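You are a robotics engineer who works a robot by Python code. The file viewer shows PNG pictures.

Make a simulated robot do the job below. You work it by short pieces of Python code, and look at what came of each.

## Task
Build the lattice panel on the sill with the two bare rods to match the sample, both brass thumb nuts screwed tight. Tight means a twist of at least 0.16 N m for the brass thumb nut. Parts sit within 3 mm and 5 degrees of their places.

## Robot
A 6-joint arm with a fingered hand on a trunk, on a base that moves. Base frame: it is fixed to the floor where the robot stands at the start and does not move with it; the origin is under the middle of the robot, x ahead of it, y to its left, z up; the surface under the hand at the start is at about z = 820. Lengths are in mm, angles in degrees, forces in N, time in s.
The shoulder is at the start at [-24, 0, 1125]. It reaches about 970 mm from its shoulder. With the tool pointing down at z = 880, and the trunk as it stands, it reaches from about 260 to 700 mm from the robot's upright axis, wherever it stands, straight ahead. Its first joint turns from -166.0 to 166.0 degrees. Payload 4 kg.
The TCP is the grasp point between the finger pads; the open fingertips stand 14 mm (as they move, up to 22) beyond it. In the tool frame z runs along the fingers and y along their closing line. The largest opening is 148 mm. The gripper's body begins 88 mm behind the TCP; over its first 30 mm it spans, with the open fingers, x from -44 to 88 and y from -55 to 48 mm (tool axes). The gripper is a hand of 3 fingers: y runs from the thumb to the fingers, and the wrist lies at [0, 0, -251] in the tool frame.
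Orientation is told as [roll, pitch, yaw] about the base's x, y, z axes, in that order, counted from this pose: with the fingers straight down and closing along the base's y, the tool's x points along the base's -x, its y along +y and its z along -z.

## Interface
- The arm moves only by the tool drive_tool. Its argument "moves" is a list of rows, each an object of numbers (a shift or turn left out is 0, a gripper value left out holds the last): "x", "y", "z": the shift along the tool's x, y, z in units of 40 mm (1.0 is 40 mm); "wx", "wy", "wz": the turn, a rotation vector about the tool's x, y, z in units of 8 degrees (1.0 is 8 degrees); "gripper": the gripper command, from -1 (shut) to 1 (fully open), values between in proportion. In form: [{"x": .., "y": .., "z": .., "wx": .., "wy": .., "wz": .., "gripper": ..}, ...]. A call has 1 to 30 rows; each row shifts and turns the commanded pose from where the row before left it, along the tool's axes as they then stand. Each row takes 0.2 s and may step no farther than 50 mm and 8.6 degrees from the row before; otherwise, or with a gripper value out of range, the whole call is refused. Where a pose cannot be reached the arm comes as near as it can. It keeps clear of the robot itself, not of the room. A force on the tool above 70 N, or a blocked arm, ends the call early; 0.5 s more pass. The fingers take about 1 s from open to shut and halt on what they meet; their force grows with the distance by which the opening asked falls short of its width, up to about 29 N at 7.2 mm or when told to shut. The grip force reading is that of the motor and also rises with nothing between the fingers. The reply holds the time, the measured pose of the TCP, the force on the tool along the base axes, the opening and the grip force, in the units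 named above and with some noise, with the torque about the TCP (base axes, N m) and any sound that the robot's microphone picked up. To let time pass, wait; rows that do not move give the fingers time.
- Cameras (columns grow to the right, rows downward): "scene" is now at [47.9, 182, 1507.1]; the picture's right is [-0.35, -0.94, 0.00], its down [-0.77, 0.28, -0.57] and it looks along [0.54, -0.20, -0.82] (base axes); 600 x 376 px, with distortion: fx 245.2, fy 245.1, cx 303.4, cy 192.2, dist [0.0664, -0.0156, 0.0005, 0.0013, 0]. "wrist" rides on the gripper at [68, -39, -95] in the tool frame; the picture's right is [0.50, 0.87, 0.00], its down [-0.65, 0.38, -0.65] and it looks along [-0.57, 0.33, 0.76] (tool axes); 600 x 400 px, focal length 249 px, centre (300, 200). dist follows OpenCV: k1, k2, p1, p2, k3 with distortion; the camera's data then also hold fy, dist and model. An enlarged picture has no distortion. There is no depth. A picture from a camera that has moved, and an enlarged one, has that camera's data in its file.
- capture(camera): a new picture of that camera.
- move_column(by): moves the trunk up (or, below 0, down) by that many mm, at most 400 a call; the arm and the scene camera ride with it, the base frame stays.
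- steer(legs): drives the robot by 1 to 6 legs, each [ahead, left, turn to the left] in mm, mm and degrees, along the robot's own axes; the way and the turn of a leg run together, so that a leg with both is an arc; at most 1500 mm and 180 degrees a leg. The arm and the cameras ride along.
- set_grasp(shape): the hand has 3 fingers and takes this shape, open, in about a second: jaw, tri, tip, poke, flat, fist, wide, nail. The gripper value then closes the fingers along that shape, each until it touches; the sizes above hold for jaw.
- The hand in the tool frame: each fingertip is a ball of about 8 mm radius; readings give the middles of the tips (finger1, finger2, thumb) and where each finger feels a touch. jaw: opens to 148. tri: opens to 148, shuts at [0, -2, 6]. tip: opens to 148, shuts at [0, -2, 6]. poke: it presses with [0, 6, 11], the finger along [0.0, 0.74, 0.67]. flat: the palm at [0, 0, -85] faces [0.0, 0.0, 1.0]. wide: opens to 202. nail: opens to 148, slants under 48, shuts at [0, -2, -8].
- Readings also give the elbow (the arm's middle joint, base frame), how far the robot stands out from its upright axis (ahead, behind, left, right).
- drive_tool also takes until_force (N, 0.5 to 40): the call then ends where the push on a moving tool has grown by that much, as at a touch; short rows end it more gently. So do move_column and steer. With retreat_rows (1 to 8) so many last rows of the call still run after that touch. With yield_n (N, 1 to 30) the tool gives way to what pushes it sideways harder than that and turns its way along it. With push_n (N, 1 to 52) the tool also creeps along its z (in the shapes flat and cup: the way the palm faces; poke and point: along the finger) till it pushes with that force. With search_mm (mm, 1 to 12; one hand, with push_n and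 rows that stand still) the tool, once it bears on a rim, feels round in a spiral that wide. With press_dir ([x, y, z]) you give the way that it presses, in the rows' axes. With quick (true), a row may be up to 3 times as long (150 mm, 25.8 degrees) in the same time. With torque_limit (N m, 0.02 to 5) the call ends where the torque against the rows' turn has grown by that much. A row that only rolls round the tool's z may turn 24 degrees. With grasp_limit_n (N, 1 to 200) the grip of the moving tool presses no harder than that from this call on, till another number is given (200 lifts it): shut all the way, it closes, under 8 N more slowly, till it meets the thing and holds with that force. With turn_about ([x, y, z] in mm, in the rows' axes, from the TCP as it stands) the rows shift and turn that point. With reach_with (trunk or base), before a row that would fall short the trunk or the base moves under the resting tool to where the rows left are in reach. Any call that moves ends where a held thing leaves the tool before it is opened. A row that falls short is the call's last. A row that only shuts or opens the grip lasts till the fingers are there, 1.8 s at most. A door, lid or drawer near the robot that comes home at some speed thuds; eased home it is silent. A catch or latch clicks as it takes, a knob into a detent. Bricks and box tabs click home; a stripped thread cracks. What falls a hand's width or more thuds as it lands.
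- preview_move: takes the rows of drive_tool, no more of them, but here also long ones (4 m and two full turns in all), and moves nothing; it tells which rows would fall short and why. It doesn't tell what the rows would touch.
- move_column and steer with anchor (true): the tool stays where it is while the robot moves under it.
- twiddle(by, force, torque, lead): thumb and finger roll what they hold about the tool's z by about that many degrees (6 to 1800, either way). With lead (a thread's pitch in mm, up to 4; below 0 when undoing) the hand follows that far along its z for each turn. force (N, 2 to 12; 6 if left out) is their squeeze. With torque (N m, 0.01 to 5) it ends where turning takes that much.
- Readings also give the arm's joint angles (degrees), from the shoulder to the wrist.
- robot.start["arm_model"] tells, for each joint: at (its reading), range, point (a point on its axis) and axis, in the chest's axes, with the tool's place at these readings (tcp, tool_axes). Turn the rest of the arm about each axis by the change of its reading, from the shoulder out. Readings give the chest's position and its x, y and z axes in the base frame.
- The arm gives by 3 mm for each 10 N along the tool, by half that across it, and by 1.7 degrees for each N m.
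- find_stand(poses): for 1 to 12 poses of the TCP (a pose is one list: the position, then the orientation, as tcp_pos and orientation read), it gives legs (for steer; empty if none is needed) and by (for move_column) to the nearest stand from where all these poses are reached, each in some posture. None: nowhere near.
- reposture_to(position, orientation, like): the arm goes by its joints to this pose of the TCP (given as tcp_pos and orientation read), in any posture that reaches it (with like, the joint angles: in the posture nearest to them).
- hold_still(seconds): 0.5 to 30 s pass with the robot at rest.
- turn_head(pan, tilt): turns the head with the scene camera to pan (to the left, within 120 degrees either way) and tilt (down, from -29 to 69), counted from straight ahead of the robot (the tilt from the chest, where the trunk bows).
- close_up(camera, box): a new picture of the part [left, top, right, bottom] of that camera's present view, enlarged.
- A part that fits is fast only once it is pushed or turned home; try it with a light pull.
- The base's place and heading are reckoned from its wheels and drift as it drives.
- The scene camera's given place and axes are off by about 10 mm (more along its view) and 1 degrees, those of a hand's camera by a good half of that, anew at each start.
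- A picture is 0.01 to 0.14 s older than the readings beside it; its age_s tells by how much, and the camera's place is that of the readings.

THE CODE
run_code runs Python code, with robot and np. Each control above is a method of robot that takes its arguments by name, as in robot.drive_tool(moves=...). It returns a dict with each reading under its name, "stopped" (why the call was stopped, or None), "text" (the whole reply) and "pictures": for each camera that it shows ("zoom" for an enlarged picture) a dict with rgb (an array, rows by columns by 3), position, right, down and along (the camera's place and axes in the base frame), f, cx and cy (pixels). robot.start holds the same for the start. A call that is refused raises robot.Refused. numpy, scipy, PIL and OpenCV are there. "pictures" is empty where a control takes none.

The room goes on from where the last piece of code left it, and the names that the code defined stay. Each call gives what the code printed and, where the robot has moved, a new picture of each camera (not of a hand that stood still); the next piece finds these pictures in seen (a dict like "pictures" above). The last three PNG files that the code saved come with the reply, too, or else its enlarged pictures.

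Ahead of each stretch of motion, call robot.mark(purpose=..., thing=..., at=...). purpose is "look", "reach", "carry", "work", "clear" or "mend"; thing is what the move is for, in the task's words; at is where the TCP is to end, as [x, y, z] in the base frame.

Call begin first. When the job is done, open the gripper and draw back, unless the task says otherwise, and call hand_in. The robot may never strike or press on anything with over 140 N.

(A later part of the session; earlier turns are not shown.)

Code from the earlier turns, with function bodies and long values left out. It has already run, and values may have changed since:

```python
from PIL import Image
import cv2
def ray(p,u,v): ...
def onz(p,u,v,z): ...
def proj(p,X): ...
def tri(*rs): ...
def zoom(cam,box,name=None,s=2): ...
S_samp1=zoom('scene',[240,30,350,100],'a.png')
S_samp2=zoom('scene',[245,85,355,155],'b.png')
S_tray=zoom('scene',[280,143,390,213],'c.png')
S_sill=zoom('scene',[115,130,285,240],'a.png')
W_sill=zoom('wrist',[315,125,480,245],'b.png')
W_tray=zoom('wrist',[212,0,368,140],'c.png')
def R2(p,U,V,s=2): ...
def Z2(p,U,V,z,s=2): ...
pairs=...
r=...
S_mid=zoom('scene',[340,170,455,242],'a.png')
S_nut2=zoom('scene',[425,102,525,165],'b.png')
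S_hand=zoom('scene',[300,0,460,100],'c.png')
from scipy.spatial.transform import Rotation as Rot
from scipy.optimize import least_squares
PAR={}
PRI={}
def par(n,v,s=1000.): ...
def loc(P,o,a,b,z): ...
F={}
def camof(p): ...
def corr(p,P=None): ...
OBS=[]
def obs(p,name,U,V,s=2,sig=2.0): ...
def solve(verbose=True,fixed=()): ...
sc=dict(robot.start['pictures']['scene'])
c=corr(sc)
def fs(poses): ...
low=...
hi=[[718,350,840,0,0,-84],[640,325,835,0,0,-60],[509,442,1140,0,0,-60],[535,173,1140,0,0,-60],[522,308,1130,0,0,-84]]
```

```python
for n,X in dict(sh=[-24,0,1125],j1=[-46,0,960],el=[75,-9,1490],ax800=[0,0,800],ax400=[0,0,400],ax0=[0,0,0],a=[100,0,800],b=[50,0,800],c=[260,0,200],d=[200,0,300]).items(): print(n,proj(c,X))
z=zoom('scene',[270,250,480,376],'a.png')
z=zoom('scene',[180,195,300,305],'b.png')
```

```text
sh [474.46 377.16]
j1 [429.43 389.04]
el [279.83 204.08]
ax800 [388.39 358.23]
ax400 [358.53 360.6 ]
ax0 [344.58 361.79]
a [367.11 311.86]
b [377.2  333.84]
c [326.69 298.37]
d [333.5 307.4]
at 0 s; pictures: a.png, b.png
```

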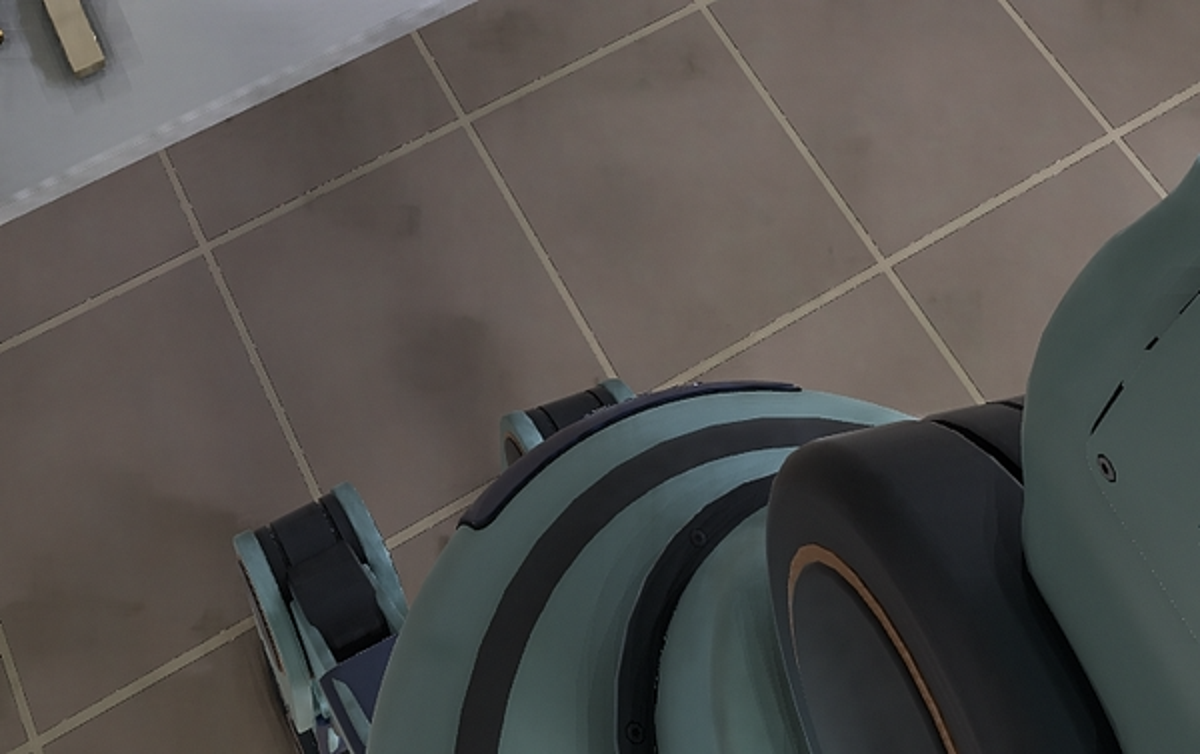

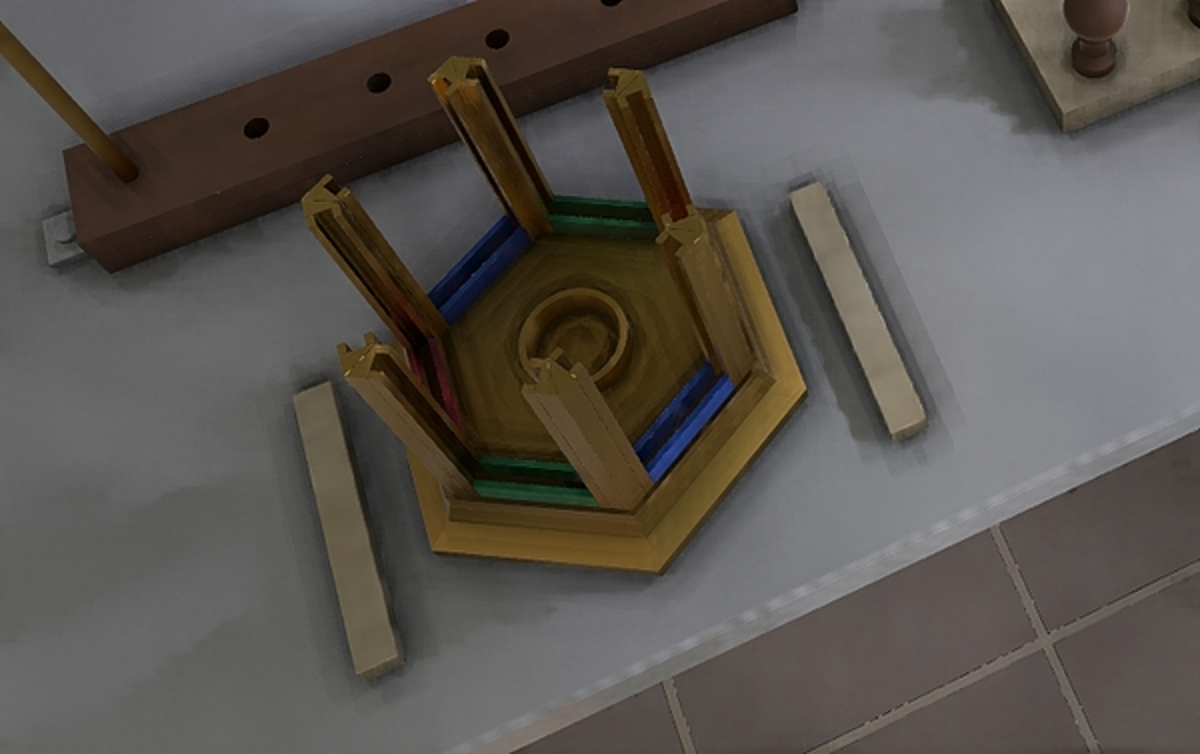

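```python
AM=robot.start['arm_model']
R0=np.array([[-1,0,0],[0,1,0],[0,0,-1.]])
def Rof(rpy): return Rot.from_euler('xyz',rpy,degrees=True).as_matrix()@R0
def fk(q):
    R=np.eye(3);t=np.zeros(3); pts=[]
    for i in range(7):
        a=np.array(AM['axis'][i],float); p=np.array(AM['point'][i],float); pts.append(R@p+t)
        if np.linalg.norm(a)<.5: continue
        Ri=Rot.from_rotvec(a/np.linalg.norm(a)*np.radians(q[i]-AM['at'][i])).as_matrix()
        t=R@(p-Ri@p)+t; R=R@Ri
    return R@np.array(AM['tcp'])+t, R@np.array(AM['tool_axes']).T, pts
CH=np.array(robot.start['chest position']); CA=np.array(robot.start['chest axes']).T
def ik(pos,rpy,base=(0,0),ch=None,ca=None):
    ch=CH+[base[0],base[1],0] if ch is None else ch; ca=CA if ca is None else ca
    pt=ca.T@(np.array(pos)-ch); Rt=ca.T@Rof(rpy); idx=[0,1,3,4,5,6]
    az=np.degrees(np.arctan2(pt[1],pt[0]-30))
    def f(x):
        q=np.zeros(7); q[idx]=x; p,R,_=fk(q)
        return np.r_[p-pt,300*Rot.from_matrix(R@Rt.T).as_rotvec()]
    lo=np.array(AM['range'])[idx,0]; hi=np.array(AM['range'])[idx,1]
    x0=np.clip([-az,30,80,0,70,-rpy[2]+az-90],lo+1,hi-1)
    S=least_squares(f,x0,bounds=(lo,hi)); return S.x.round(0), round(float(np.linalg.norm(S.fun)),1)
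T=dict(f1=[428,27,925,0,0,-60],f4=[446,-152,925,0,0,-60],b4=[525,-144,1000,0,0,-60],h1=[514,388,1060,0,0,0],mid=[330,-224,835,0,0,-84],midhi=[522,308,1130,0,0,-84],top=[718,350,830,0,0,-84],tophi=[718,350,1130,0,0,-84],n1=[650,338,830,0,0,-60],n1hi=[650,338,1130,0,0,-60],rodL=[509,442,1130,0,0,-60])
for b in [(0,0),(80,120),(100,150),(110,200)]:
    print(b)
    for k,v in T.items(): print('  ',k,*ik(v[:3],v[3:],b))
for b in [(100,-150),(120,-200),(120,-300)]: print(b,ik([518,-662,830],[0,0,-120],b),ik([518,-662,1000],[0,0,-120],b),ik([535,173,1130],[0,0,-60],b))
```

```text
(0, 0)
   f1 [ -3.  22. 114.  -1.  36. -26.] 0.0
   f4 [ 18.  27. 105.   4.  41. -51.] 0.0
   b4 [ 15.  30.  85.   2.  58. -46.] 0.0
   h1 [-37.  45.  48.  -5.  81. -52.] 0.0
   mid [ 32.  32. 121.  11.  21. -49.] 0.0
   midhi [-31.  36.  54.  -4.  84.  25.] 0.0
   top [-25.  81.  12.  -3.  71.  20.] 75.4
   tophi [-27.  59.  12.  -4.  89.  20.] 104.9
   n1 [-27.  81.  12.  -3.  77.  -3.] 24.2
   n1hi [-28.  58.  12.  -4.  96.  -3.] 56.4
   rodL [-42.  58.  12.  -5. 103.  10.] 11.1
(80, 120)
   f1 [ 14.  15. 128.   4.  30. -48.] 0.0
   f4 [ 36.  26. 109.   7.  39. -71.] 0.0
   b4 [ 31.  26.  93.   5.  55. -63.] 0.0
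   h1 [-32.  21.  90.  -5.  62. -56.] 0.0
   mid [ 51.  35. 117.  15.  24. -70.] 0.0
   midhi [-24.  13.  90.  -3.  70.  19.] 0.0
   top [-19.  67.  40.  -3.  66.  14.] 0.0
   tophi [-20.  57.  12.  -3. 102.  13.] 17.4
   n1 [-20.  54.  70.  -3.  50.  -8.] 0.0
   n1hi [-21.  36.  51.  -3.  85.  -9.] 0.0
   rodL [-38.  22.  77.  -5.  75.   9.] 0.0
(100, 150)
   f1 [ 20.  14. 130.   5.  29. -54.] 0.0
   f4 [ 40.  26. 109.   8.  39. -76.] 0.0
   b4 [ 34.  26.  93.   5.  55. -67.] 0.0
   h1 [-30.  17.  98.  -4.  59. -58.] 0.0
   mid [ 55.  37. 114.  15.  25. -75.] 0.0
   midhi [-21.   9.  96.  -3.  68.  16.] 0.0
   top [-17.  60.  55.  -3.  58.  13.] 0.0
   tophi [-18.  50.  25.  -2.  98.  12.] 0.0
   n1 [-18.  49.  79.  -3.  45. -10.] 0.0
   n1hi [-19.  30.  62.  -3.  81. -10.] 0.0
   rodL [-36.  17.  85.  -5.  72.   8.] 0.0
(110, 200)
   f1 [ 28.  16. 128.   7.  30. -63.] 0.0
   f4 [ 45.  30. 103.   8.  42. -81.] 0.0
   b4 [ 39.  30.  88.   6.  57. -72.] 0.0
   h1 [-25.  12. 104.  -4.  57. -63.] 0.0
   mid [ 60.  40. 107.  13.  30. -77.] 0.0
   midhi [-15.   5. 101.  -2.  67.  10.] 0.0
   top [-13.  56.  64.  -2.  53.   9.] 0.0
   tophi [-14.  41.  43.  -2.  89.   8.] 0.0
   n1 [-14.  46.  85.  -3.  41. -14.] 0.0
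   n1hi [-15.  26.  70.  -2.  77. -15.] 0.0
   rodL [-32.  11.  93.  -4.  69.   3.] 0.0
(100, -150) (array([ 49.,  63.,  53.,   7.,  59., -22.]), 0.0) (array([ 51.,  52.,  48.,   6.,  76., -22.]), 0.0) (array([-37.,  23.,  75.,  -5.,  75.,   8.]), 0.0)
(120, -200) (array([ 47.,  55.,  72.,   7.,  49., -22.]), 0.0) (array([ 49.,  41.,  68.,   6.,  66., -21.]), 0.0) (array([-43.,  26.,  71.,  -5.,  77.,  14.]), 0.0)
(120, -300) (array([ 40.,  45.,  91.,   8.,  38., -17.]), 0.0) (array([ 42.,  30.,  88.,   6.,  57., -15.]), 0.0) (array([-50.,  42.,  45.,  -6.,  88.,  20.]), 0.0)
at 0 s; pictures: none, as the robot has not moved
```

```python
robot.mark(purpose='reach',thing='first spindle (stand at the sill)',at=[524,129,1271])
LAST=robot.steer(legs=[[110,148,5.7]])
print(LAST['text'])
```

```text
t: 2.3
tcp_pos: [522.5, 128.8, 1271.1]
orientation: [0.0, 0.0, 5.7]
wrist_force: [0.2, -0.1, 0.1]
torque: [0.02, 0.0, -0.01]
finger_gap: 147.7
finger_force: 0.0
shape: jaw
fingertips: [[71.4, 41.1, 6.5], [-71.1, 40.6, 5.9], [0.0, -81.8, 5.6]]
joint angles: [9.6, 2.1, 0.0, 81.1, 1.3, 89.2, -99.5]
elbow: [176.1, 150.8, 1484.7]
trunk travel left (down, up): [-275.0, 42.0]
robot x, y, heading: [98.5, 152.5, 5.6]
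stands out: [500.0, 278.0, 353.0, 260.0]
chest position: [46.7, 145.2, 1129.9]
chest axes: [[0.9862, 0.0991, -0.1324], [-0.1001, 0.995, -0.0003], [0.1318, 0.0135, 0.9912]]
head pan, tilt: [-20.3, 55.1]
at 2 s; pictures: scene, wrist
```

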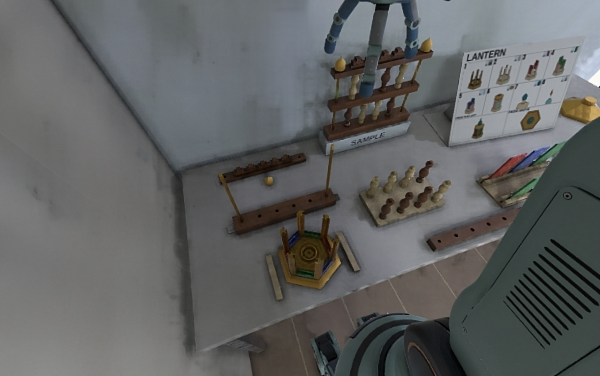

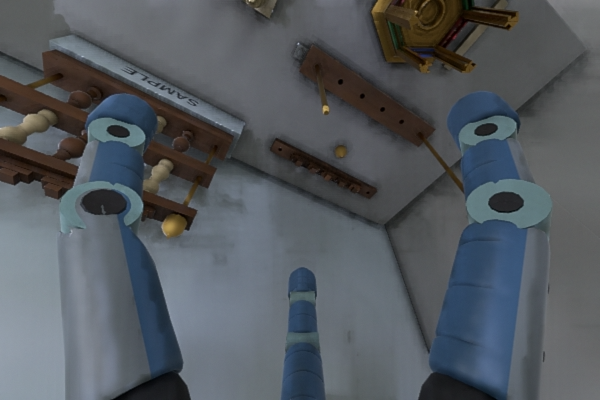

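```python
KEYN=[1]
def zc(cam,X,w,name=None,s=2,key=None):
    "enlarged picture of width w (px of the plain view) round the place where X shows"
    full=robot.capture(camera=cam)['pictures'][cam]; full['cam']=cam[0]
    u,v=proj(corr(full),X); H,W=full['rgb'].shape[:2]; h=w*H/W
    u=min(max(u,w/2),W-w/2); v=min(max(v,h/2),H-h/2)
    p=zoom(cam,[u-w/2,v-h/2,u+w/2,v+h/2],name,s); p['cam']=cam[0]; p['key']=cam[0]+str(KEYN[0]) if key is None else key
    return p
S1_sill=zc('scene',[522,308,920],150,'a.png')
W1_sill=zc('wrist',[522,308,870],190,'b.png')
S1_tray=zc('scene',[477,-58,870],115,'c.png')
for p in (S1_sill,W1_sill,S1_tray):
    print({n:(proj(corr(p),F[n](PAR))*2).round().tolist() for n in F if 0<proj(corr(p),F[n](PAR))[0]<600 and 0<proj(corr(p),F[n](PAR))[1]<400})
```

```text
{'h1': [406.0, 541.0], 'h2': [544.0, 499.0], 'h3': [679.0, 458.0], 'h4': [810.0, 419.0], 'rodLb': [264.0, 584.0], 'rodLt': [92.0, 210.0], 'topL': [130.0, 228.0], 'sillc_farL': [187.0, 548.0], 'sillc_farLbot': [206.0, 585.0], 'sillc_nearL': [211.0, 660.0], 'sillc_nearLbot': [229.0, 694.0], 'rodRb': [939.0, 380.0], 'topR': [724.0, 68.0], 'sillc_farR': [971.0, 316.0], 'sillc_farRbot': [966.0, 357.0], 'sillc_nearR': [1020.0, 412.0], 'sillc_nearRbot': [1012.0, 451.0], 'n1t': [479.0, 228.0]}
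{'h1': [768.0, 497.0], 'h2': [648.0, 418.0], 'h3': [520.0, 334.0], 'h4': [383.0, 244.0], 'rodLb': [881.0, 570.0], 'sillc_farL': [877.0, 655.0], 'sillc_farLbot': [850.0, 617.0], 'sillc_nearL': [985.0, 547.0], 'sillc_nearLbot': [952.0, 511.0], 'rodRb': [235.0, 147.0], 'rodRt': [288.0, 434.0], 'topR': [2.0, 672.0], 'sillc_farR': [123.0, 180.0], 'sillc_farRbot': [124.0, 156.0], 'sillc_nearR': [208.0, 17.0], 'n1t': [395.0, 713.0]}
{'b1': [326.0, 220.0], 'f1': [477.0, 449.0], 'b2': [516.0, 164.0], 'f2': [676.0, 385.0], 'b3': [700.0, 108.0], 'f3': [869.0, 323.0], 'b4': [879.0, 55.0], 'f4': [1056.0, 262.0], 'tray_farL': [149.0, 387.0], 'tray_farLbot': [139.0, 420.0], 'tray_nearL': [339.0, 712.0], 'tray_nearLbot': [323.0, 741.0], 'tray_farR': [785.0, 191.0], 'tray_farRbot': [764.0, 226.0], 'tray_nearR': [1017.0, 483.0], 'tray_nearRbot': [989.0, 515.0]}
at 2 s; pictures: a.png, b.png, c.png
```

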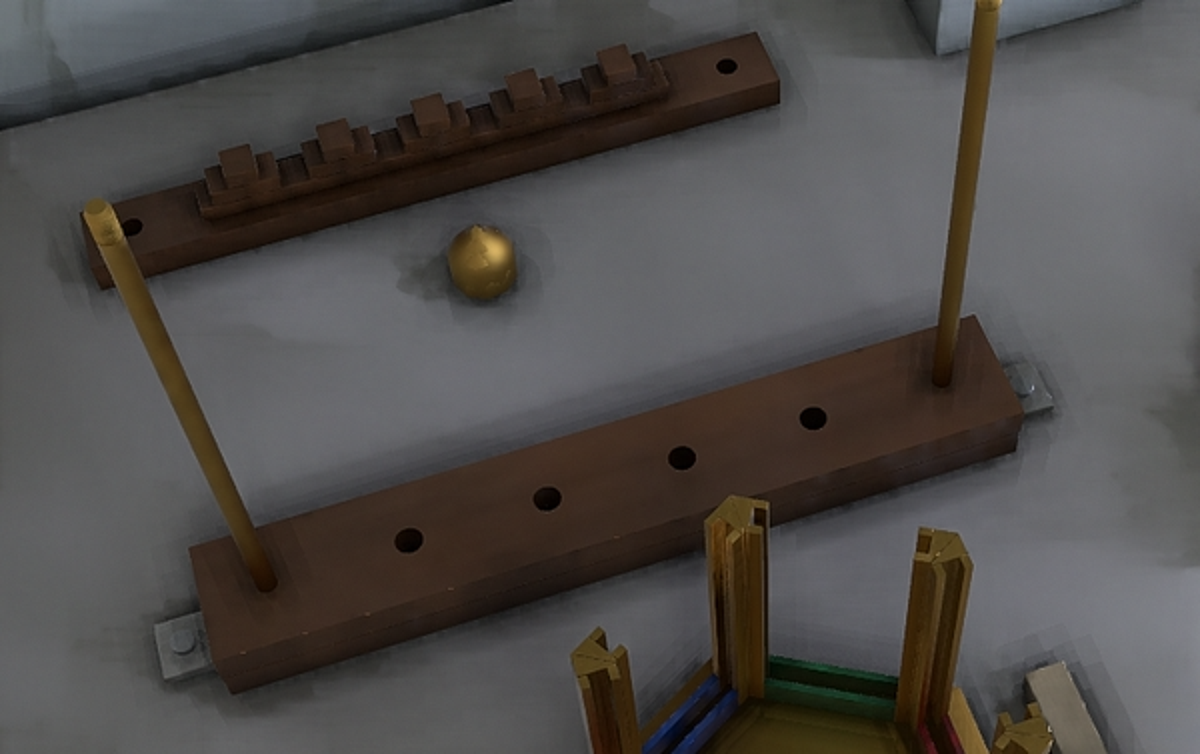

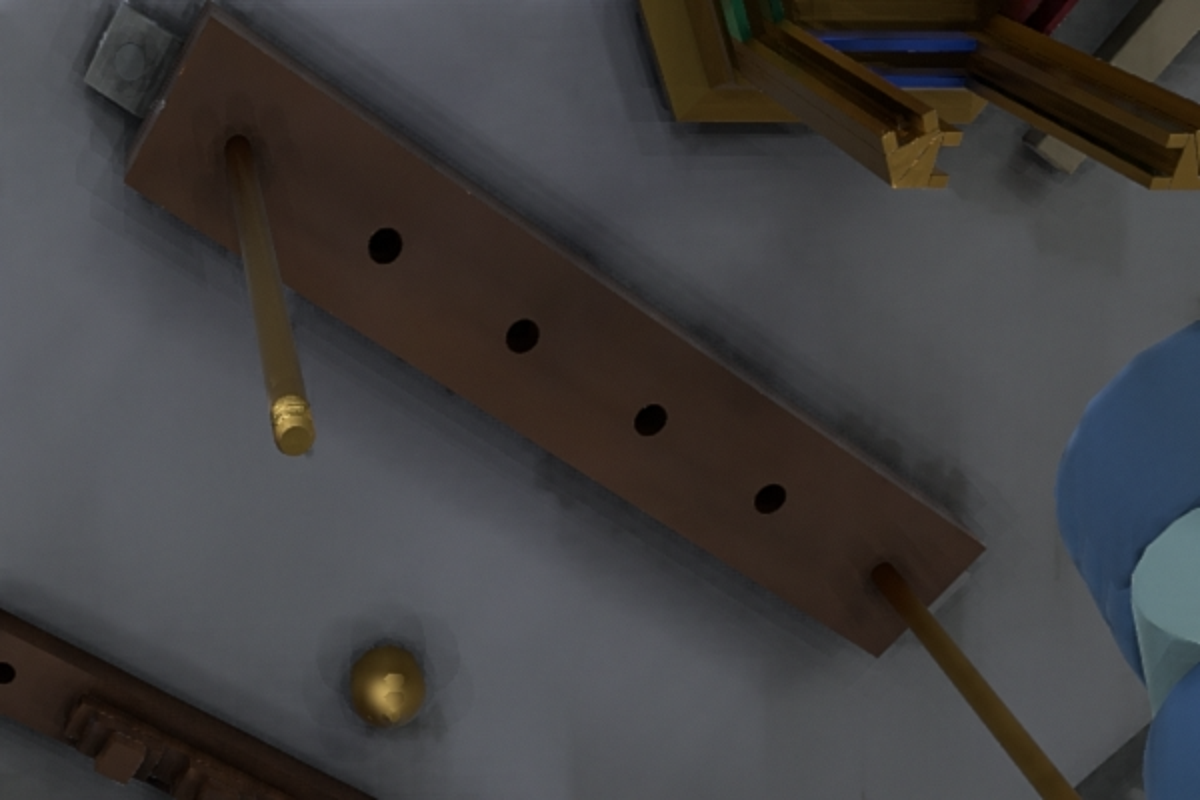

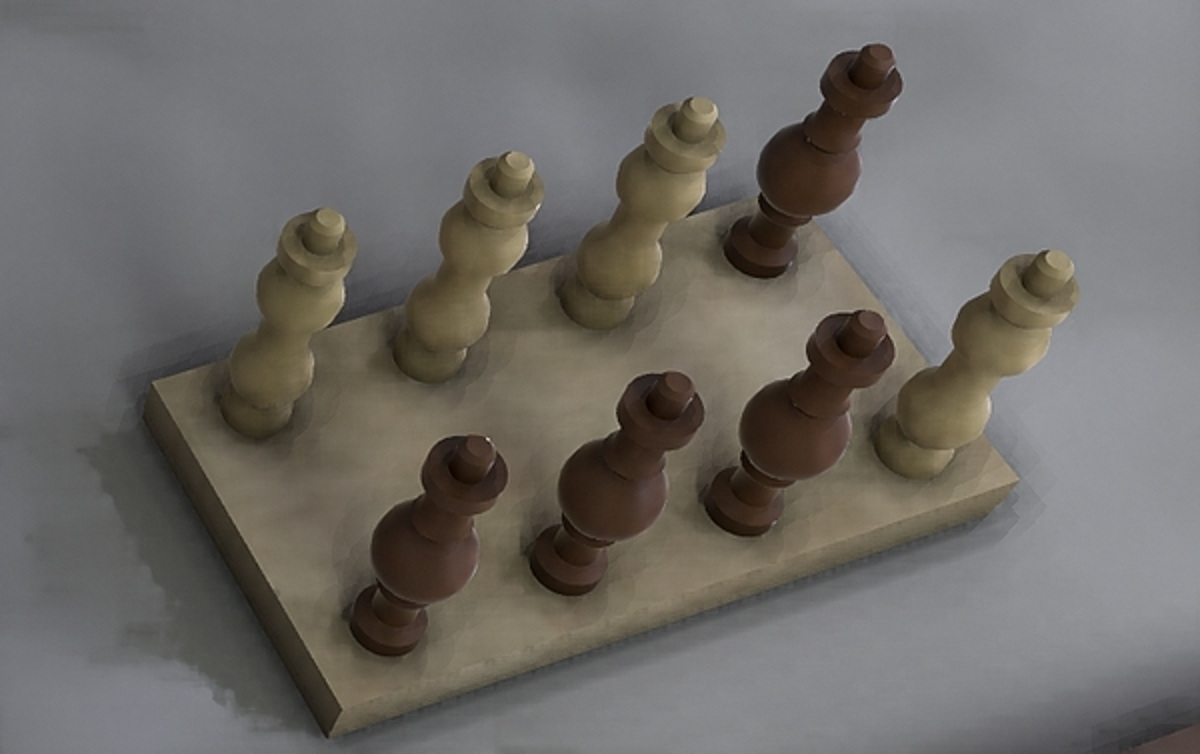

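```python
def blob(p,U,V,rad=25,s=2,dark=True):
    g=p['rgb'].astype(float).sum(2); u,v=U/s,V/s; r=rad/s
    for _ in range(3):
        yy,xx=np.mgrid[:g.shape[0],:g.shape[1]]; d=np.hypot(xx+.5-u,yy+.5-v); m=d<r
        bg=np.median(g[(d>r*.85)&m]); fg=np.percentile(g[m],8)
        w=np.clip((bg-g)/(bg-fg)*2.5-.75,0,1)*m
        u,v=((xx+.5)*w).sum()/w.sum(),((yy+.5)*w).sum()/w.sum()
    return u*s,v*s,w.sum()*s*s
def autoholes(p,names,rad=25,sig=1.0,add=True):
    for n in names:
        U,V=proj(corr(p),F[n](PAR))*2; u,v,a=blob(p,U,V,rad)
        o,d=ray(corr(p),u/2,v/2); X=F[n](PAR); dist=np.linalg.norm(X-o); cs=d@corr(p)['along']
        dia=2*np.sqrt(a/4*dist**2*cs**3/p['f']**2/abs(d[2])/np.pi)
        print(n,'pred',round(U,1),round(V,1),'found',round(u,1),round(v,1),'dia',round(dia,1))
        if add: obs(p,n,u,v,sig=sig)
# stand offsets (odometry drift)
_corr0=corr
STAND={'s0':'A','w0':'A'}
for a,s in (('x',2),('y',2),('a',.2)): par('standA'+a,0,s)
def corr(p,P=None):
    P=P or PAR; q=_corr0(p,P); st=STAND.get(p.get('key'),p.get('stand'))
    if st:
        R=Rot.from_euler('z',P['stand'+st+'a'],degrees=True).as_matrix()
        q['position']=R@q['position']+[P['stand'+st+'x'],P['stand'+st+'y'],0]
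        for k in ('right','down','along'): q[k]=R@q[k]
    return q
autoholes(S1_sill,['h1','h2','h3','h4','topR']); autoholes(W1_sill,['h1','h2','h3','h4'],rad=28)
for n,uv in dict(rodLt=(96,206),sillc_farL=(190,548),sillc_nearLbot=(232,694),sillc_farR=(975,315),sillc_nearRbot=(1015,450),n1t=(479,225),rodLb=(266,583),rodRb=(942,380)).items(): obs(S1_sill,n,*uv)
for n,uv in dict(rodRt=(294,440),sillc_farL=(877,657),sillc_nearL=(987,548),sillc_farR=(124,181),rodRb=(238,148),rodLb=(883,572)).items(): obs(W1_sill,n,*uv)
for n,uv in dict(b1=(327,217),b2=(516,161),b3=(701,106),b4=(879,53),f1=(478,446),f2=(677,382),f3=(870,320),f4=(1057,259),tray_farL=(151,382),tray_nearL=(343,709),tray_nearLbot=(328,738),tray_nearR=(1020,480)).items(): obs(S1_tray,n,*uv)
OBS[:]=[o for o in OBS if not(o[1]=='tray_farR' and o[0] is S_tray)]
solve()

def pose(r=None):
    r=r or LAST; return np.array(r['tcp_pos'],float), Rof(r['orientation'])
GRIP=[1.0]
def g_of(gap): return float(np.clip(gap/74.-1,-1,1))
def mkrows(wps,step=35,rstep=7.0,gap=None,grip=None,ease=True,start=None,gfrac=(0,0.7)):
    "wps: list of (pos,rpy or None); a rounded path through them"
    p0,Ra=start or pose(); P=[p0];Rs=[Ra]
    for pos,rpy in wps:
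        P.append(np.array(pos,float)); Rs.append(Rs[-1] if rpy is None else (rpy if np.ndim(rpy)==2 else Rof(rpy)))
    # dense path
    dp=[];dr=[]
    for i in range(len(P)-1):
        rv=Rot.from_matrix(Rs[i+1]@Rs[i].T).as_rotvec()
        n=max(2,int(max(np.linalg.norm(P[i+1]-P[i])/step,np.degrees(np.linalg.norm(rv))/rstep)*20))
        for k in range(n): dp.append(P[i]+(P[i+1]-P[i])*k/n); dr.append(Rot.from_rotvec(rv*k/n).as_matrix()@Rs[i])
    dp.append(P[-1]);dr.append(Rs[-1]); dp=np.array(dp); N=len(dp)-1
    if len(P)>2:
        sm=dp.copy()
        for i in range(N+1):
            h=min(10,i,N-i); sm[i]=dp[i-h:i+h+1].mean(0)
        dp=sm
    n=max(1,int(np.ceil(N/20)))
    if ease and n>=3:
        w=np.r_[.45,np.ones(n-1),.6,.25] if n>=4 else np.r_[.6,np.ones(n-1),.45]
    else: w=np.ones(n)
    idx=np.round(np.cumsum(w)/w.sum()*N).astype(int)
    g0=GRIP[0]; g1=g0 if gap is None and grip is None else (g_of(gap) if grip is None else grip)
    rows=[];pp,RR=p0,Ra
    for j,i in enumerate(idx):
        d=RR.T@(dp[i]-pp)/40; wv=np.degrees(Rot.from_matrix(RR.T@dr[i]).as_rotvec())/8
        row=dict(x=d[0],y=d[1],z=d[2],wx=wv[0],wy=wv[1],wz=wv[2])
        if g1!=g0: row['gripper']=g0+(g1-g0)*float(np.clip(((j+1)/len(idx)-gfrac[0])/(gfrac[1]-gfrac[0]),0,1))
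        rows.append({k:float(v) for k,v in row.items()}); pp,RR=dp[i],dr[i]
    return rows
def show(r):
    keys=['t','tcp_pos','orientation','wrist_force','torque','finger_gap','finger_force']
    print(' | '.join(f'{k} {r.get(k)}' for k in keys),'| stopped',r['stopped'])
    known=set(keys)|{'stopped','text','pictures','shape','fingertips','joint angles','elbow','trunk travel left (down, up)','robot x, y, heading','stands out','chest position','chest axes','head pan, tilt'}
    ex={k:v for k,v in r.items() if k not in known}
    if ex: print('    ',ex)
def drive(rows,**kw):
    global LAST
    LAST=robot.drive_tool(moves=rows,**kw); KEYN[0]+=1
    for r in rows:
        if 'gripper' in r: GRIP[0]=r['gripper']
    show(LAST); return LAST
def go(wps,kw={},**k): return drive(mkrows(wps,**k),**kw)
b1=F['b1'](PAR); print(b1)
robot.mark(purpose='reach',thing='light spindle',at=[float(b1[0]),float(b1[1]),925.])
go([([b1[0],b1[1],1020],[0,0,-24.4])],gap=48)
print(LAST['text'])
```

```text
h1 pred 406.1 540.7 found 409.0 540.4 dia 10.6
h2 pred 544.4 499.0 found 547.4 499.0 dia 10.4
h3 pred 679.1 458.3 found 682.1 458.3 dia 10.7
h4 pred 810.4 418.7 found 813.3 418.7 dia 10.5
topR pred 724.1 67.6 found 726.8 66.6 dia 9.4
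h1 pred 768.5 496.7 found 770.2 498.9 dia 10.5
h2 pred 648.5 418.1 found 650.6 420.3 dia 10.5
h3 pred 520.1 334.0 found 522.6 336.3 dia 10.5
h4 pred 382.6 243.9 found 385.3 246.0 dia 10.5
stx=-4.49±4.30, srx=-0.28±0.13, sty=5.07±3.86, sry=-0.82±0.20, stz=5.43±4.62, srz=-0.35±0.27, wtx=-1.07±4.09, wrx=0.02±0.10, wty=0.96±3.85, wry=-0.27±0.23, wtz=-2.35±3.62, wrz=0.00±0.26, zt=819.94±2.76, sx=523.00±4.33, sy=308.74±4.28, sa=95.57±0.33, sh=29.25±0.72, pitch=54.06±0.37, rod=135.17±0.90, rodh=222.67±1.58, sl=159.67±1.06, sw=24.50±0.30, tx=478.46±4.38, ty=-58.07±4.37, ta=95.63±0.33, tp=60.17±0.41, tr=40.07±0.29, th=18.14±0.76, sp=96.26±0.79, tl=115.13±0.77, tw=60.20±0.45, ux=718.28±4.99, uy=350.10±4.80, ua=96.01±0.40, uh=15.41±1.17, mx=330.76±4.66, my=-223.36±4.77, ma=95.75±0.34, mh=23.81±0.77, ml=154.92±1.07, mw=15.88±0.29, n1x=652.68±5.17, n1y=339.69±4.66, n2x=518.80±6.63, n2y=-663.29±7.68, nh=35.79±1.95, standAx=0.18±1.29, standAy=-0.02±1.39, standAa=0.03±0.07
rms 0.46273900673309504
[509.47  35.68 934.34]
t 4.7 | tcp_pos [509.4, 34.4, 1018.8] | orientation [0.0, -0.2, -24.3] | wrist_force [-0.3, -0.4, -0.8] | torque [0.02, 0.01, -0.02] | finger_gap 41.9 | finger_force 0.1 | stopped None
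     {"joints allow a turn about the tool's z of": [250.0, -90.0]}
t: 4.7
tcp_pos: [509.4, 34.4, 1018.8]
orientation: [0.0, -0.2, -24.3]
wrist_force: [-0.3, -0.4, -0.8]
torque: [0.02, 0.01, -0.02]
finger_gap: 41.9
finger_force: 0.1
shape: jaw
fingertips: [[18.2, 11.0, 3.0], [-18.4, 10.3, 2.9], [0.2, -25.4, 4.7]]
joint angles: [21.5, 12.2, 0.0, 111.2, 3.6, 49.5, -83.7]
elbow: [235.7, 122.6, 1465.5]
joints allow a turn about the tool's z of: [250.0, -90.0]
trunk travel left (down, up): [-275.0, 42.0]
robot x, y, heading: [98.7, 152.7, 5.6]
stands out: [460.0, 278.0, 352.0, 260.0]
chest position: [46.5, 145.1, 1129.9]
chest axes: [[0.9863, 0.0993, -0.1321], [-0.1001, 0.995, 0.0], [0.1314, 0.0133, 0.9912]]
head pan, tilt: [-20.3, 55.1]
at 5 s; pictures: scene, wrist
```

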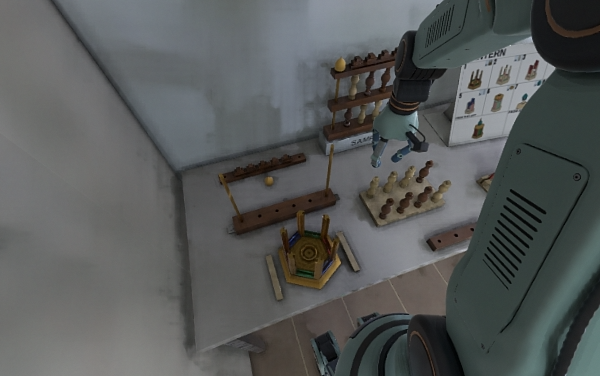

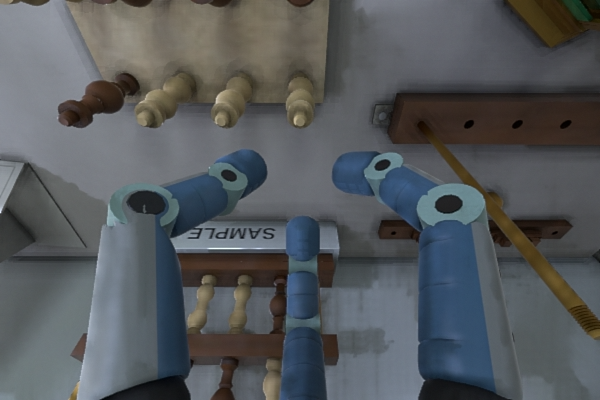

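```python
S2_hand=zc('scene',[509,34,1060],120,'a.png')
W2_sp=zc('wrist',[515,-5,900],200,'b.png')
W2_f=zc('wrist',[509,34,1015],220,'c.png')
p0,Rr=pose()
for t in LAST['fingertips']: print(proj(corr(W2_f),p0+Rr@np.array(t))*2, proj(corr(S2_hand),p0+Rr@np.array(t))*2)
for n in ('b1','b2'): print(n,proj(corr(W2_sp),F[n](PAR))*2)
```

```text
[811.52 318.74] [516.09 544.27]
[600.12 568.74] [520.31 442.03]
[359.35 283.38] [656.78 515.65]
b1 [883.31 489.05]
b2 [411.79 488.36]
at 5 s; pictures: a.png, b.png, c.png
```

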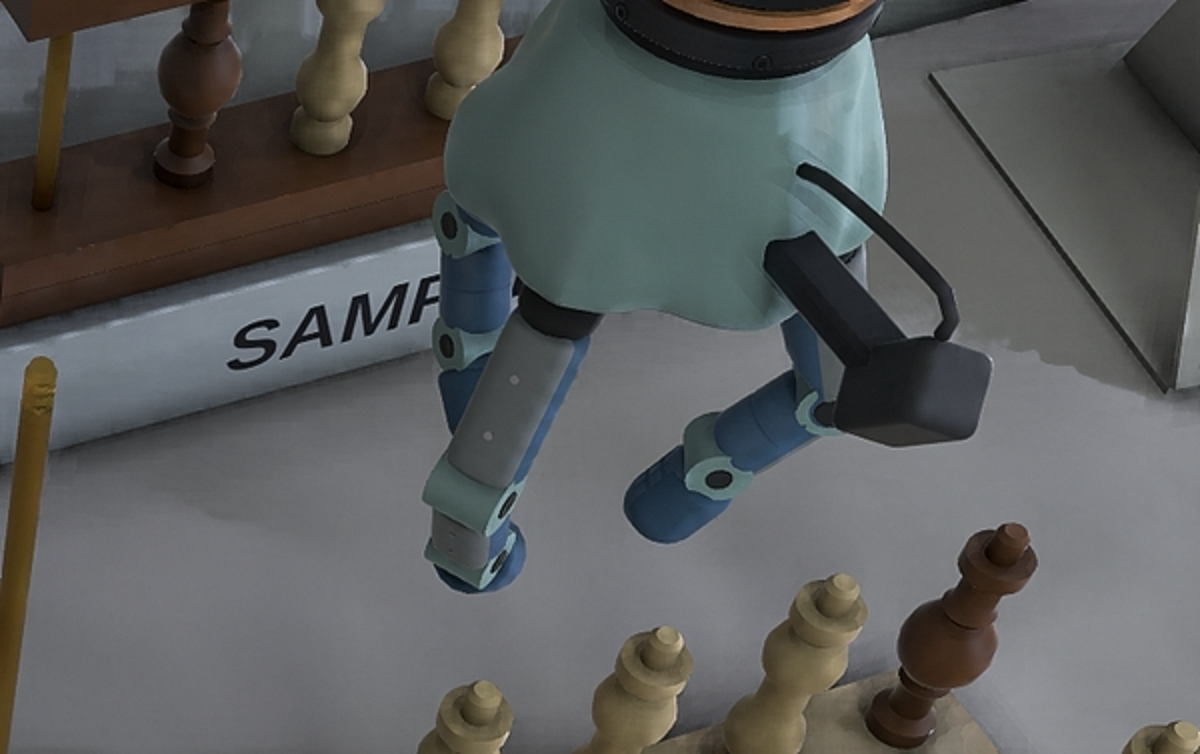

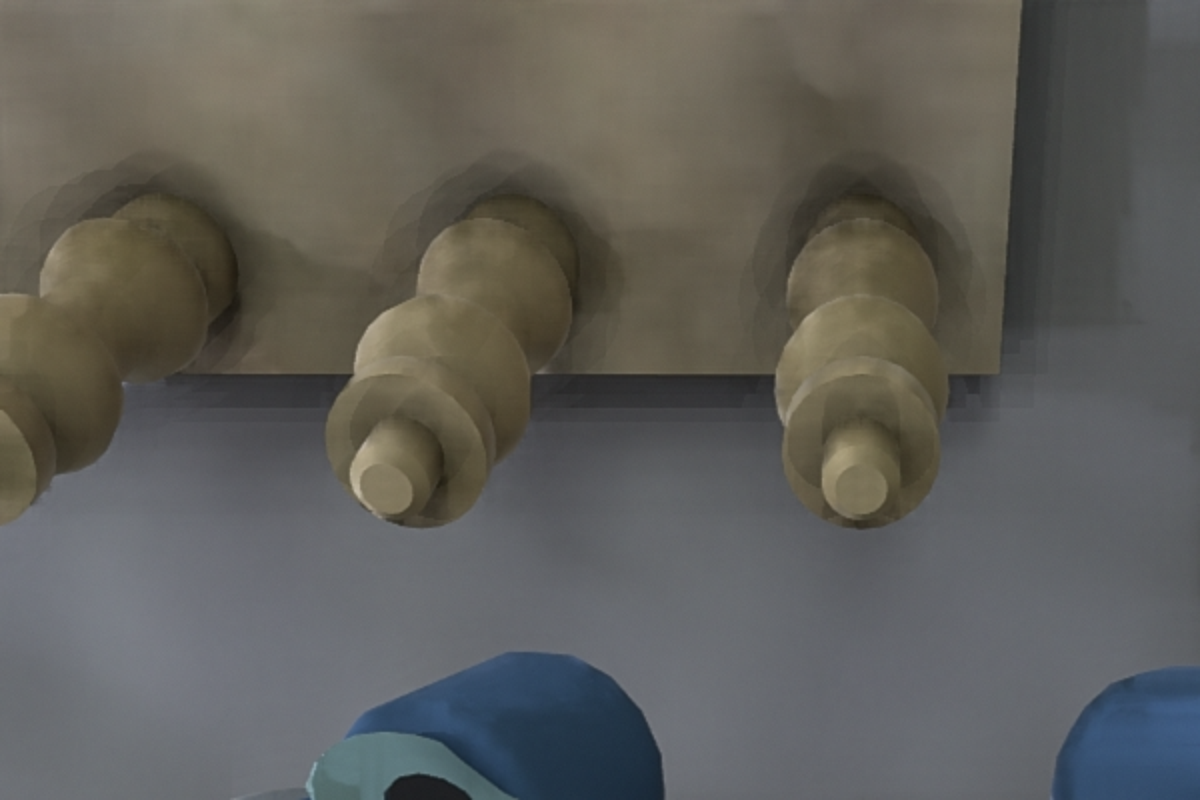

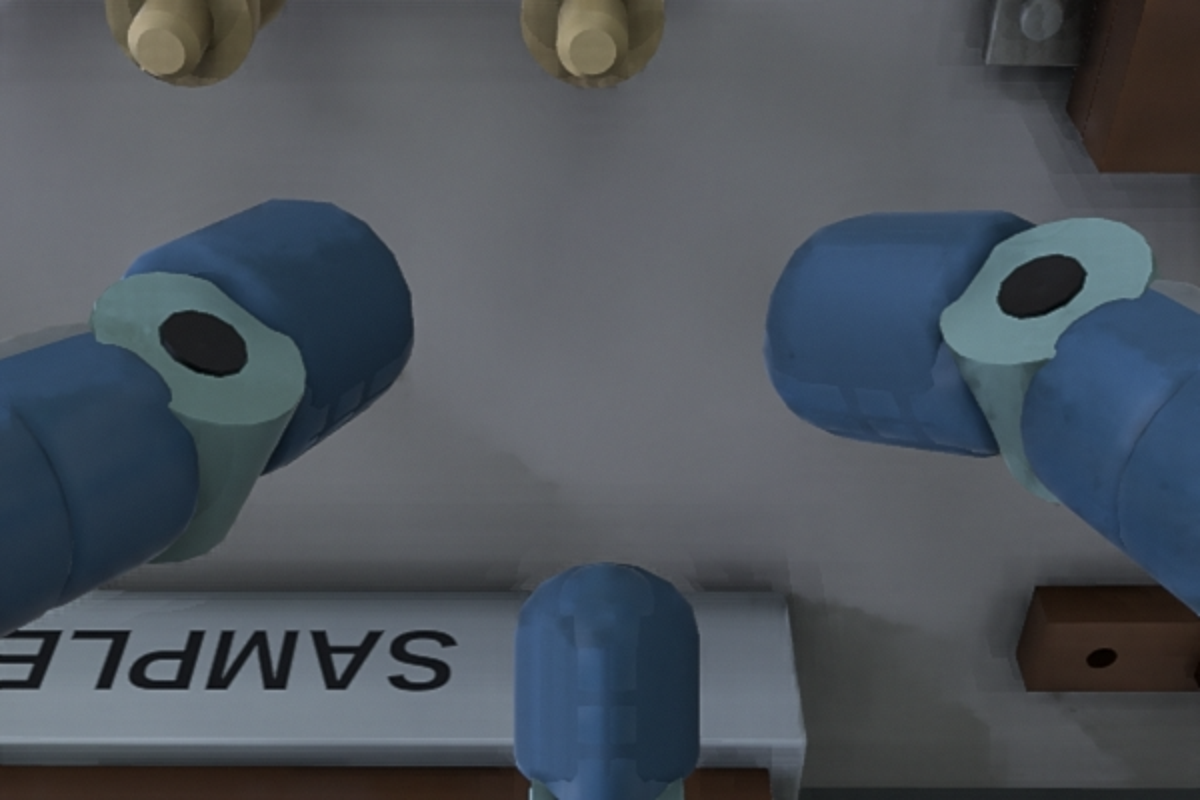

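```python
def hold(s=0.5):
    global LAST
    LAST=robot.hold_still(seconds=s); show(LAST); KEYN[0]+=1; return LAST
obs(W2_sp,'b1',860,489); obs(W2_sp,'b2',385,488); obs(W2_sp,'tray_farL',1000,374)
W2_s=zc('wrist',[535,240,900],240,'a.png')
W2_t=zc('wrist',[525,-120,900],200,'b.png')
W2_r=zc('wrist',[570,230,990],260,'c.png')
for p in (W2_s,W2_t,W2_r):
    print({n:(proj(corr(p),F[n](PAR))*2).round().tolist() for n in F if 0<proj(corr(p),F[n](PAR))[0]<600 and 0<proj(corr(p),F[n](PAR))[1]<400})
print(W2_sp['position'],W2_s['position'],W2_sp['age_s'])
```

```text
{'h2': [1043.0, 265.0], 'h3': [801.0, 264.0], 'h4': [559.0, 264.0], 'rodRb': [317.0, 263.0], 'sillc_farR': [181.0, 361.0], 'sillc_farRbot': [148.0, 306.0], 'sillc_nearR': [239.0, 153.0], 'sillc_nearRbot': [198.0, 107.0], 'n1t': [709.0, 709.0]}
{'b3': [735.0, 498.0], 'b4': [268.0, 497.0], 'tray_farR': [567.0, 385.0], 'tray_farRbot': [619.0, 352.0]}
{'topL': [1002.0, 340.0], 'topR': [256.0, 340.0], 'n1t': [747.0, 248.0]}
[ 431.2   27.4 1114.9] [ 431.2   27.4 1114.9] 0.043
at 5 s; pictures: a.png, b.png, c.png
```

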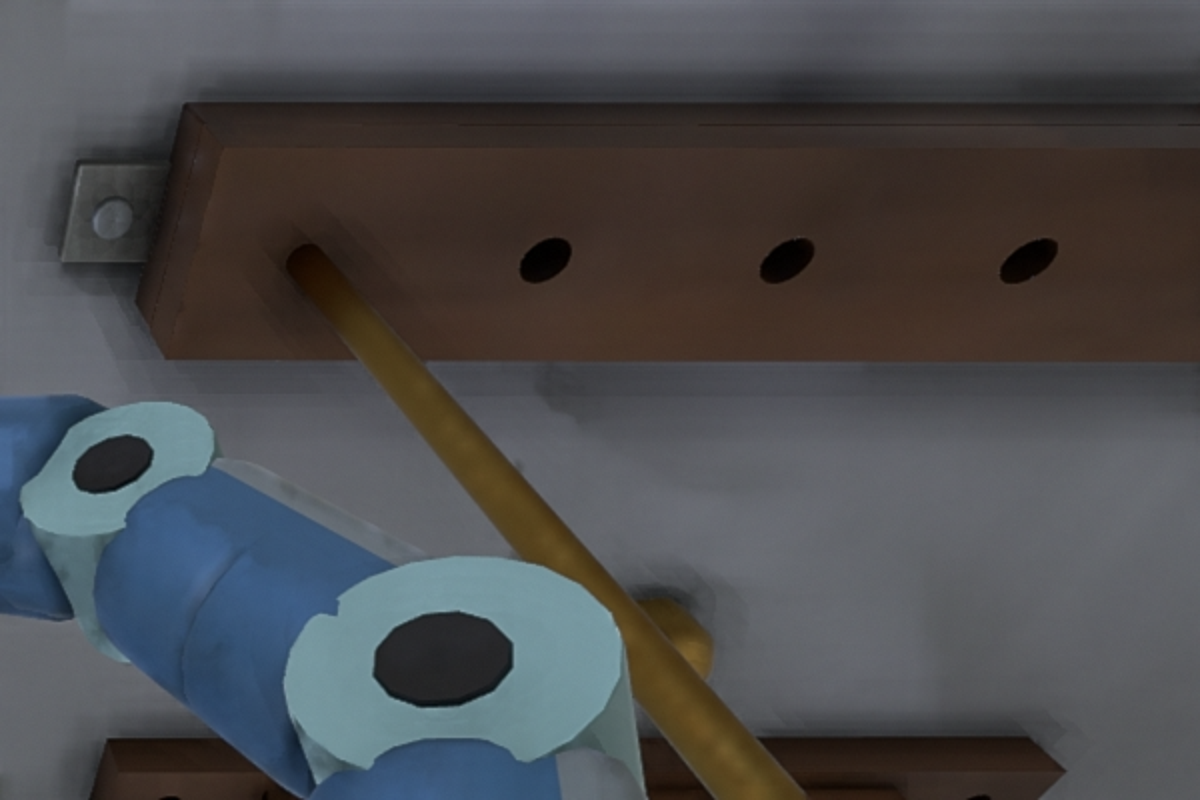

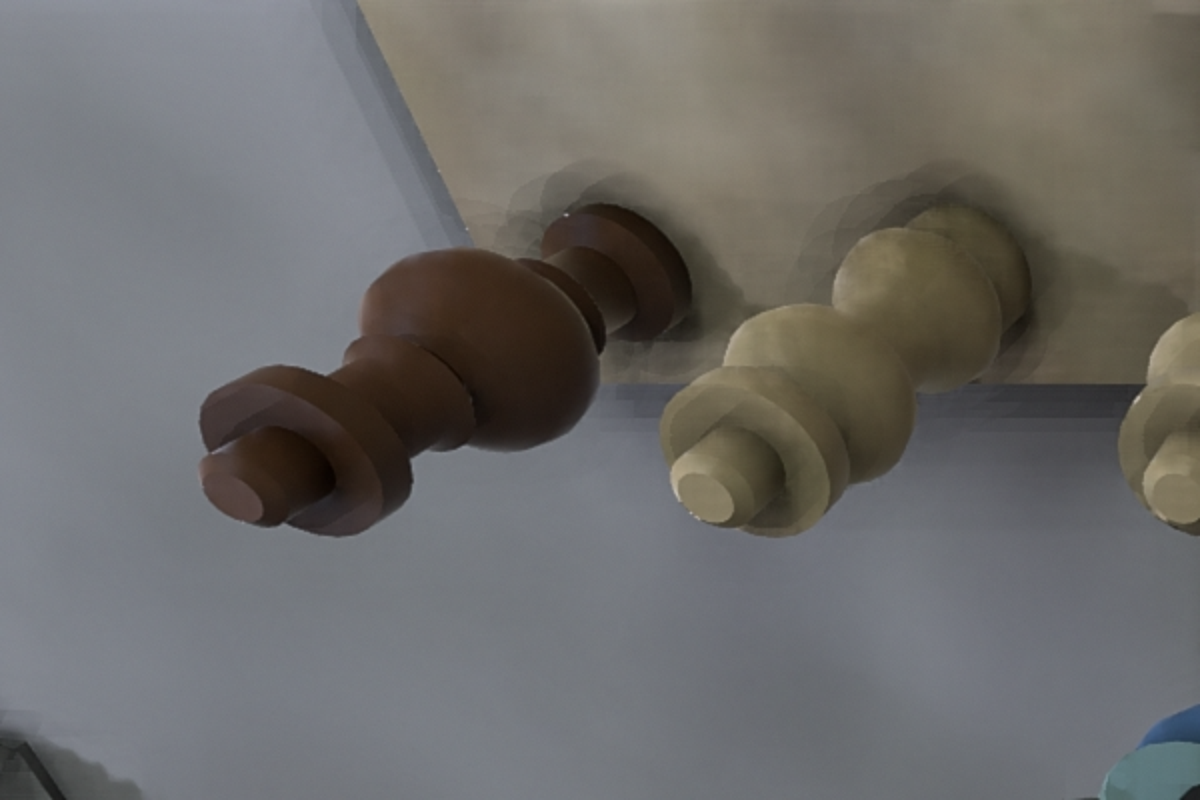

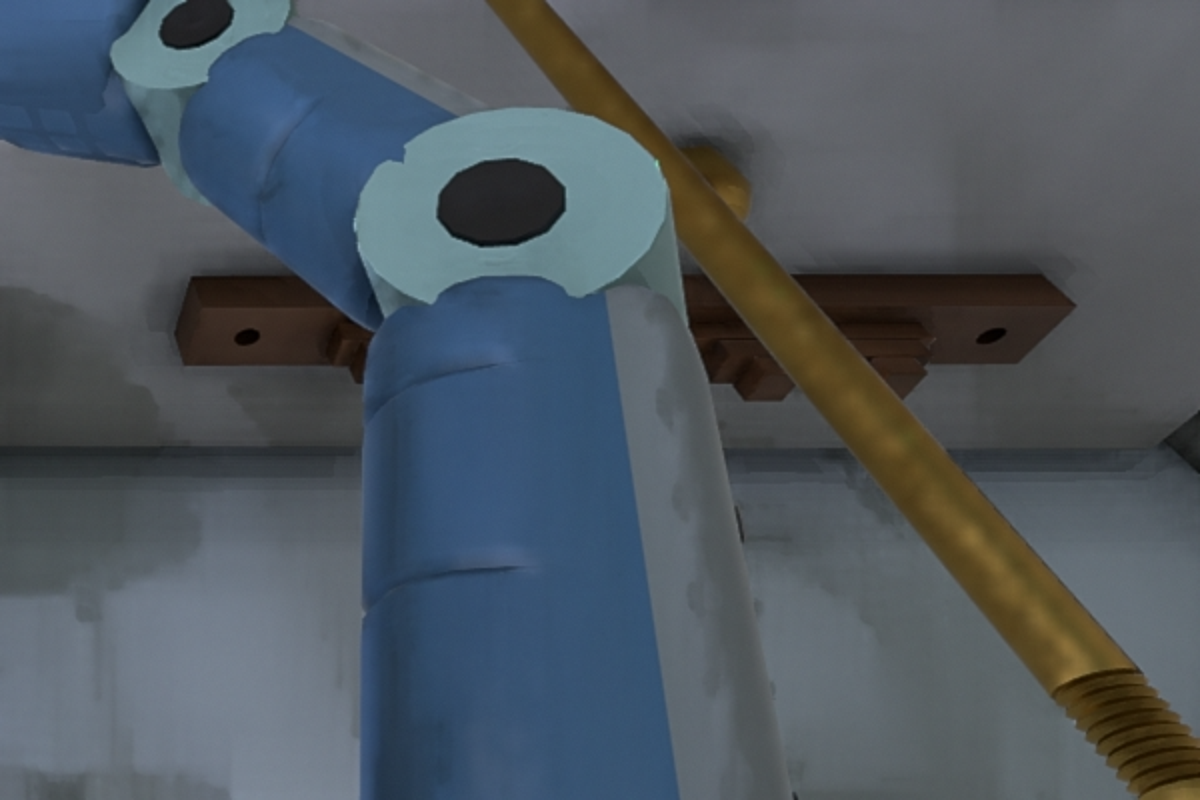

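```python
Tt=np.radians(40.88); al=np.array([-np.sin(Tt)*np.cos(np.pi/6),np.sin(Tt)*.5,np.cos(Tt)]); rt=np.array([.5,np.cos(np.pi/6),0]); MC=np.array([rt,np.cross(al,rt),al]).T; TC=np.array([67.4,-38.9,-94.7])
def pose_of(p):
    M=np.array([p['right'],p['down'],p['along']],float).T; U,_,Vt=np.linalg.svd(M); R=U@Vt@MC.T
    return np.array(p['position'])-R@TC,R
def pose(): return pose_of(robot.capture(camera='wrist')['pictures']['wrist'])
def rpy(R): return Rot.from_matrix(R@R0.T).as_euler('xyz',degrees=True)
p,R=pose(); print(p,rpy(R)); p_,R_=pose_of(robot.start['pictures']['wrist']); print(p_,rpy(R_))
autoholes(W2_s,['h2','h3','h4'],rad=50); autoholes(W2_r,['topL','topR'],rad=26)
for n,uv in dict(sillc_farR=(165,359),sillc_farRbot=(135,303),sillc_nearR=(223,147),sillc_nearRbot=(187,103),rodRb=(304,260)).items(): obs(W2_s,n,*uv)
obs(W2_t,'b3',705,497); obs(W2_t,'b4',233,497)
solve()
def draw(pic,polys,name,s=2,col=(255,255,0)):
    im=cv2.resize(np.ascontiguousarray(pic['rgb']),None,fx=s,fy=s,interpolation=cv2.INTER_CUBIC); q=corr(pic)
    for pl in polys:
        pts=np.array([proj(q,X)*s-.5 for X in pl])
        if len(pts)==1: cv2.drawMarker(im,tuple(int(round(a)) for a in pts[0]),(255,0,0),cv2.MARKER_CROSS,14,1)
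        else: cv2.polylines(im,[np.round(pts*16).astype(np.int32)],False,col,1,cv2.LINE_AA,4)
    Image.fromarray(im).save(name); return im
def circ(c,r,R=np.eye(3),n=40,ry=None): return [np.array(c)+R@np.array([r*np.cos(a),(ry or r)*np.sin(a),0]) for a in np.linspace(0,2*np.pi,n+1)]
pl=[circ(p+R@[0,0,z],44,R,ry=48) for z in (-88,-112,-136)]+[[p+R@np.array([x,y,-88]) for x,y in((44,48),(-44,48),(-44,-48),(44,-48),(44,48))]]+[[p+R@np.array(t)] for t in LAST['fingertips']]+[[p+R@TC]]
draw(S2_hand,pl,'a.png')
for n in ('b1','h3'): print(n,F[n](PAR))
```

```text
[ 508.69   34.84 1020.22] [ -0.16  -0.11 -24.27]
[ 416.93  -65.73 1271.31] [-0.04 -0.03  0.03]
h2 pred 1042.8 265.1 found 1028.8 261.1 dia 10.6
h3 pred 800.5 264.5 found 787.1 260.9 dia 10.6
h4 pred 558.8 263.9 found 545.5 260.3 dia 10.6
topL pred 1002.1 340.2 found 991.5 336.1 dia 9.0
topR pred 255.8 340.3 found 247.2 337.3 dia 9.1
stx=-2.24±2.18, srx=-0.38±0.12, sty=7.82±2.50, sry=-0.76±0.20, stz=2.69±2.85, srz=-0.34±0.27, wtx=0.85±1.36, wrx=0.02±0.09, wty=-3.37±2.01, wry=-0.27±0.22, wtz=-5.39±2.16, wrz=0.10±0.25, zt=820.24±2.53, sx=517.58±1.77, sy=307.17±1.68, sa=95.49±0.33, sh=28.81±0.52, pitch=54.03±0.16, rod=135.16±0.41, rodh=222.88±0.71, sl=159.74±0.46, sw=24.65±0.18, tx=472.63±1.56, ty=-59.32±1.51, ta=95.58±0.33, tp=60.12±0.19, tr=40.04±0.16, th=18.35±0.70, sp=96.38±0.52, tl=115.10±0.34, tw=60.15±0.25, ux=713.05±2.12, uy=348.49±2.54, ua=95.94±0.35, uh=14.34±0.79, mx=325.11±2.32, my=-224.75±1.66, ma=95.72±0.34, mh=23.81±0.76, ml=154.91±0.55, mw=15.88±0.28, n1x=646.82±2.79, n1y=338.03±2.34, n2x=512.75±4.87, n2y=-664.44±4.02, nh=35.76±1.95, standAx=0.33±1.11, standAy=-0.39±1.02, standAa=0.05±0.06
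rms 0.4834197119455761
b1 [503.71  34.33 934.98]
h3 [520.16 280.27 849.05]
at 5 s; pictures: a.png
```

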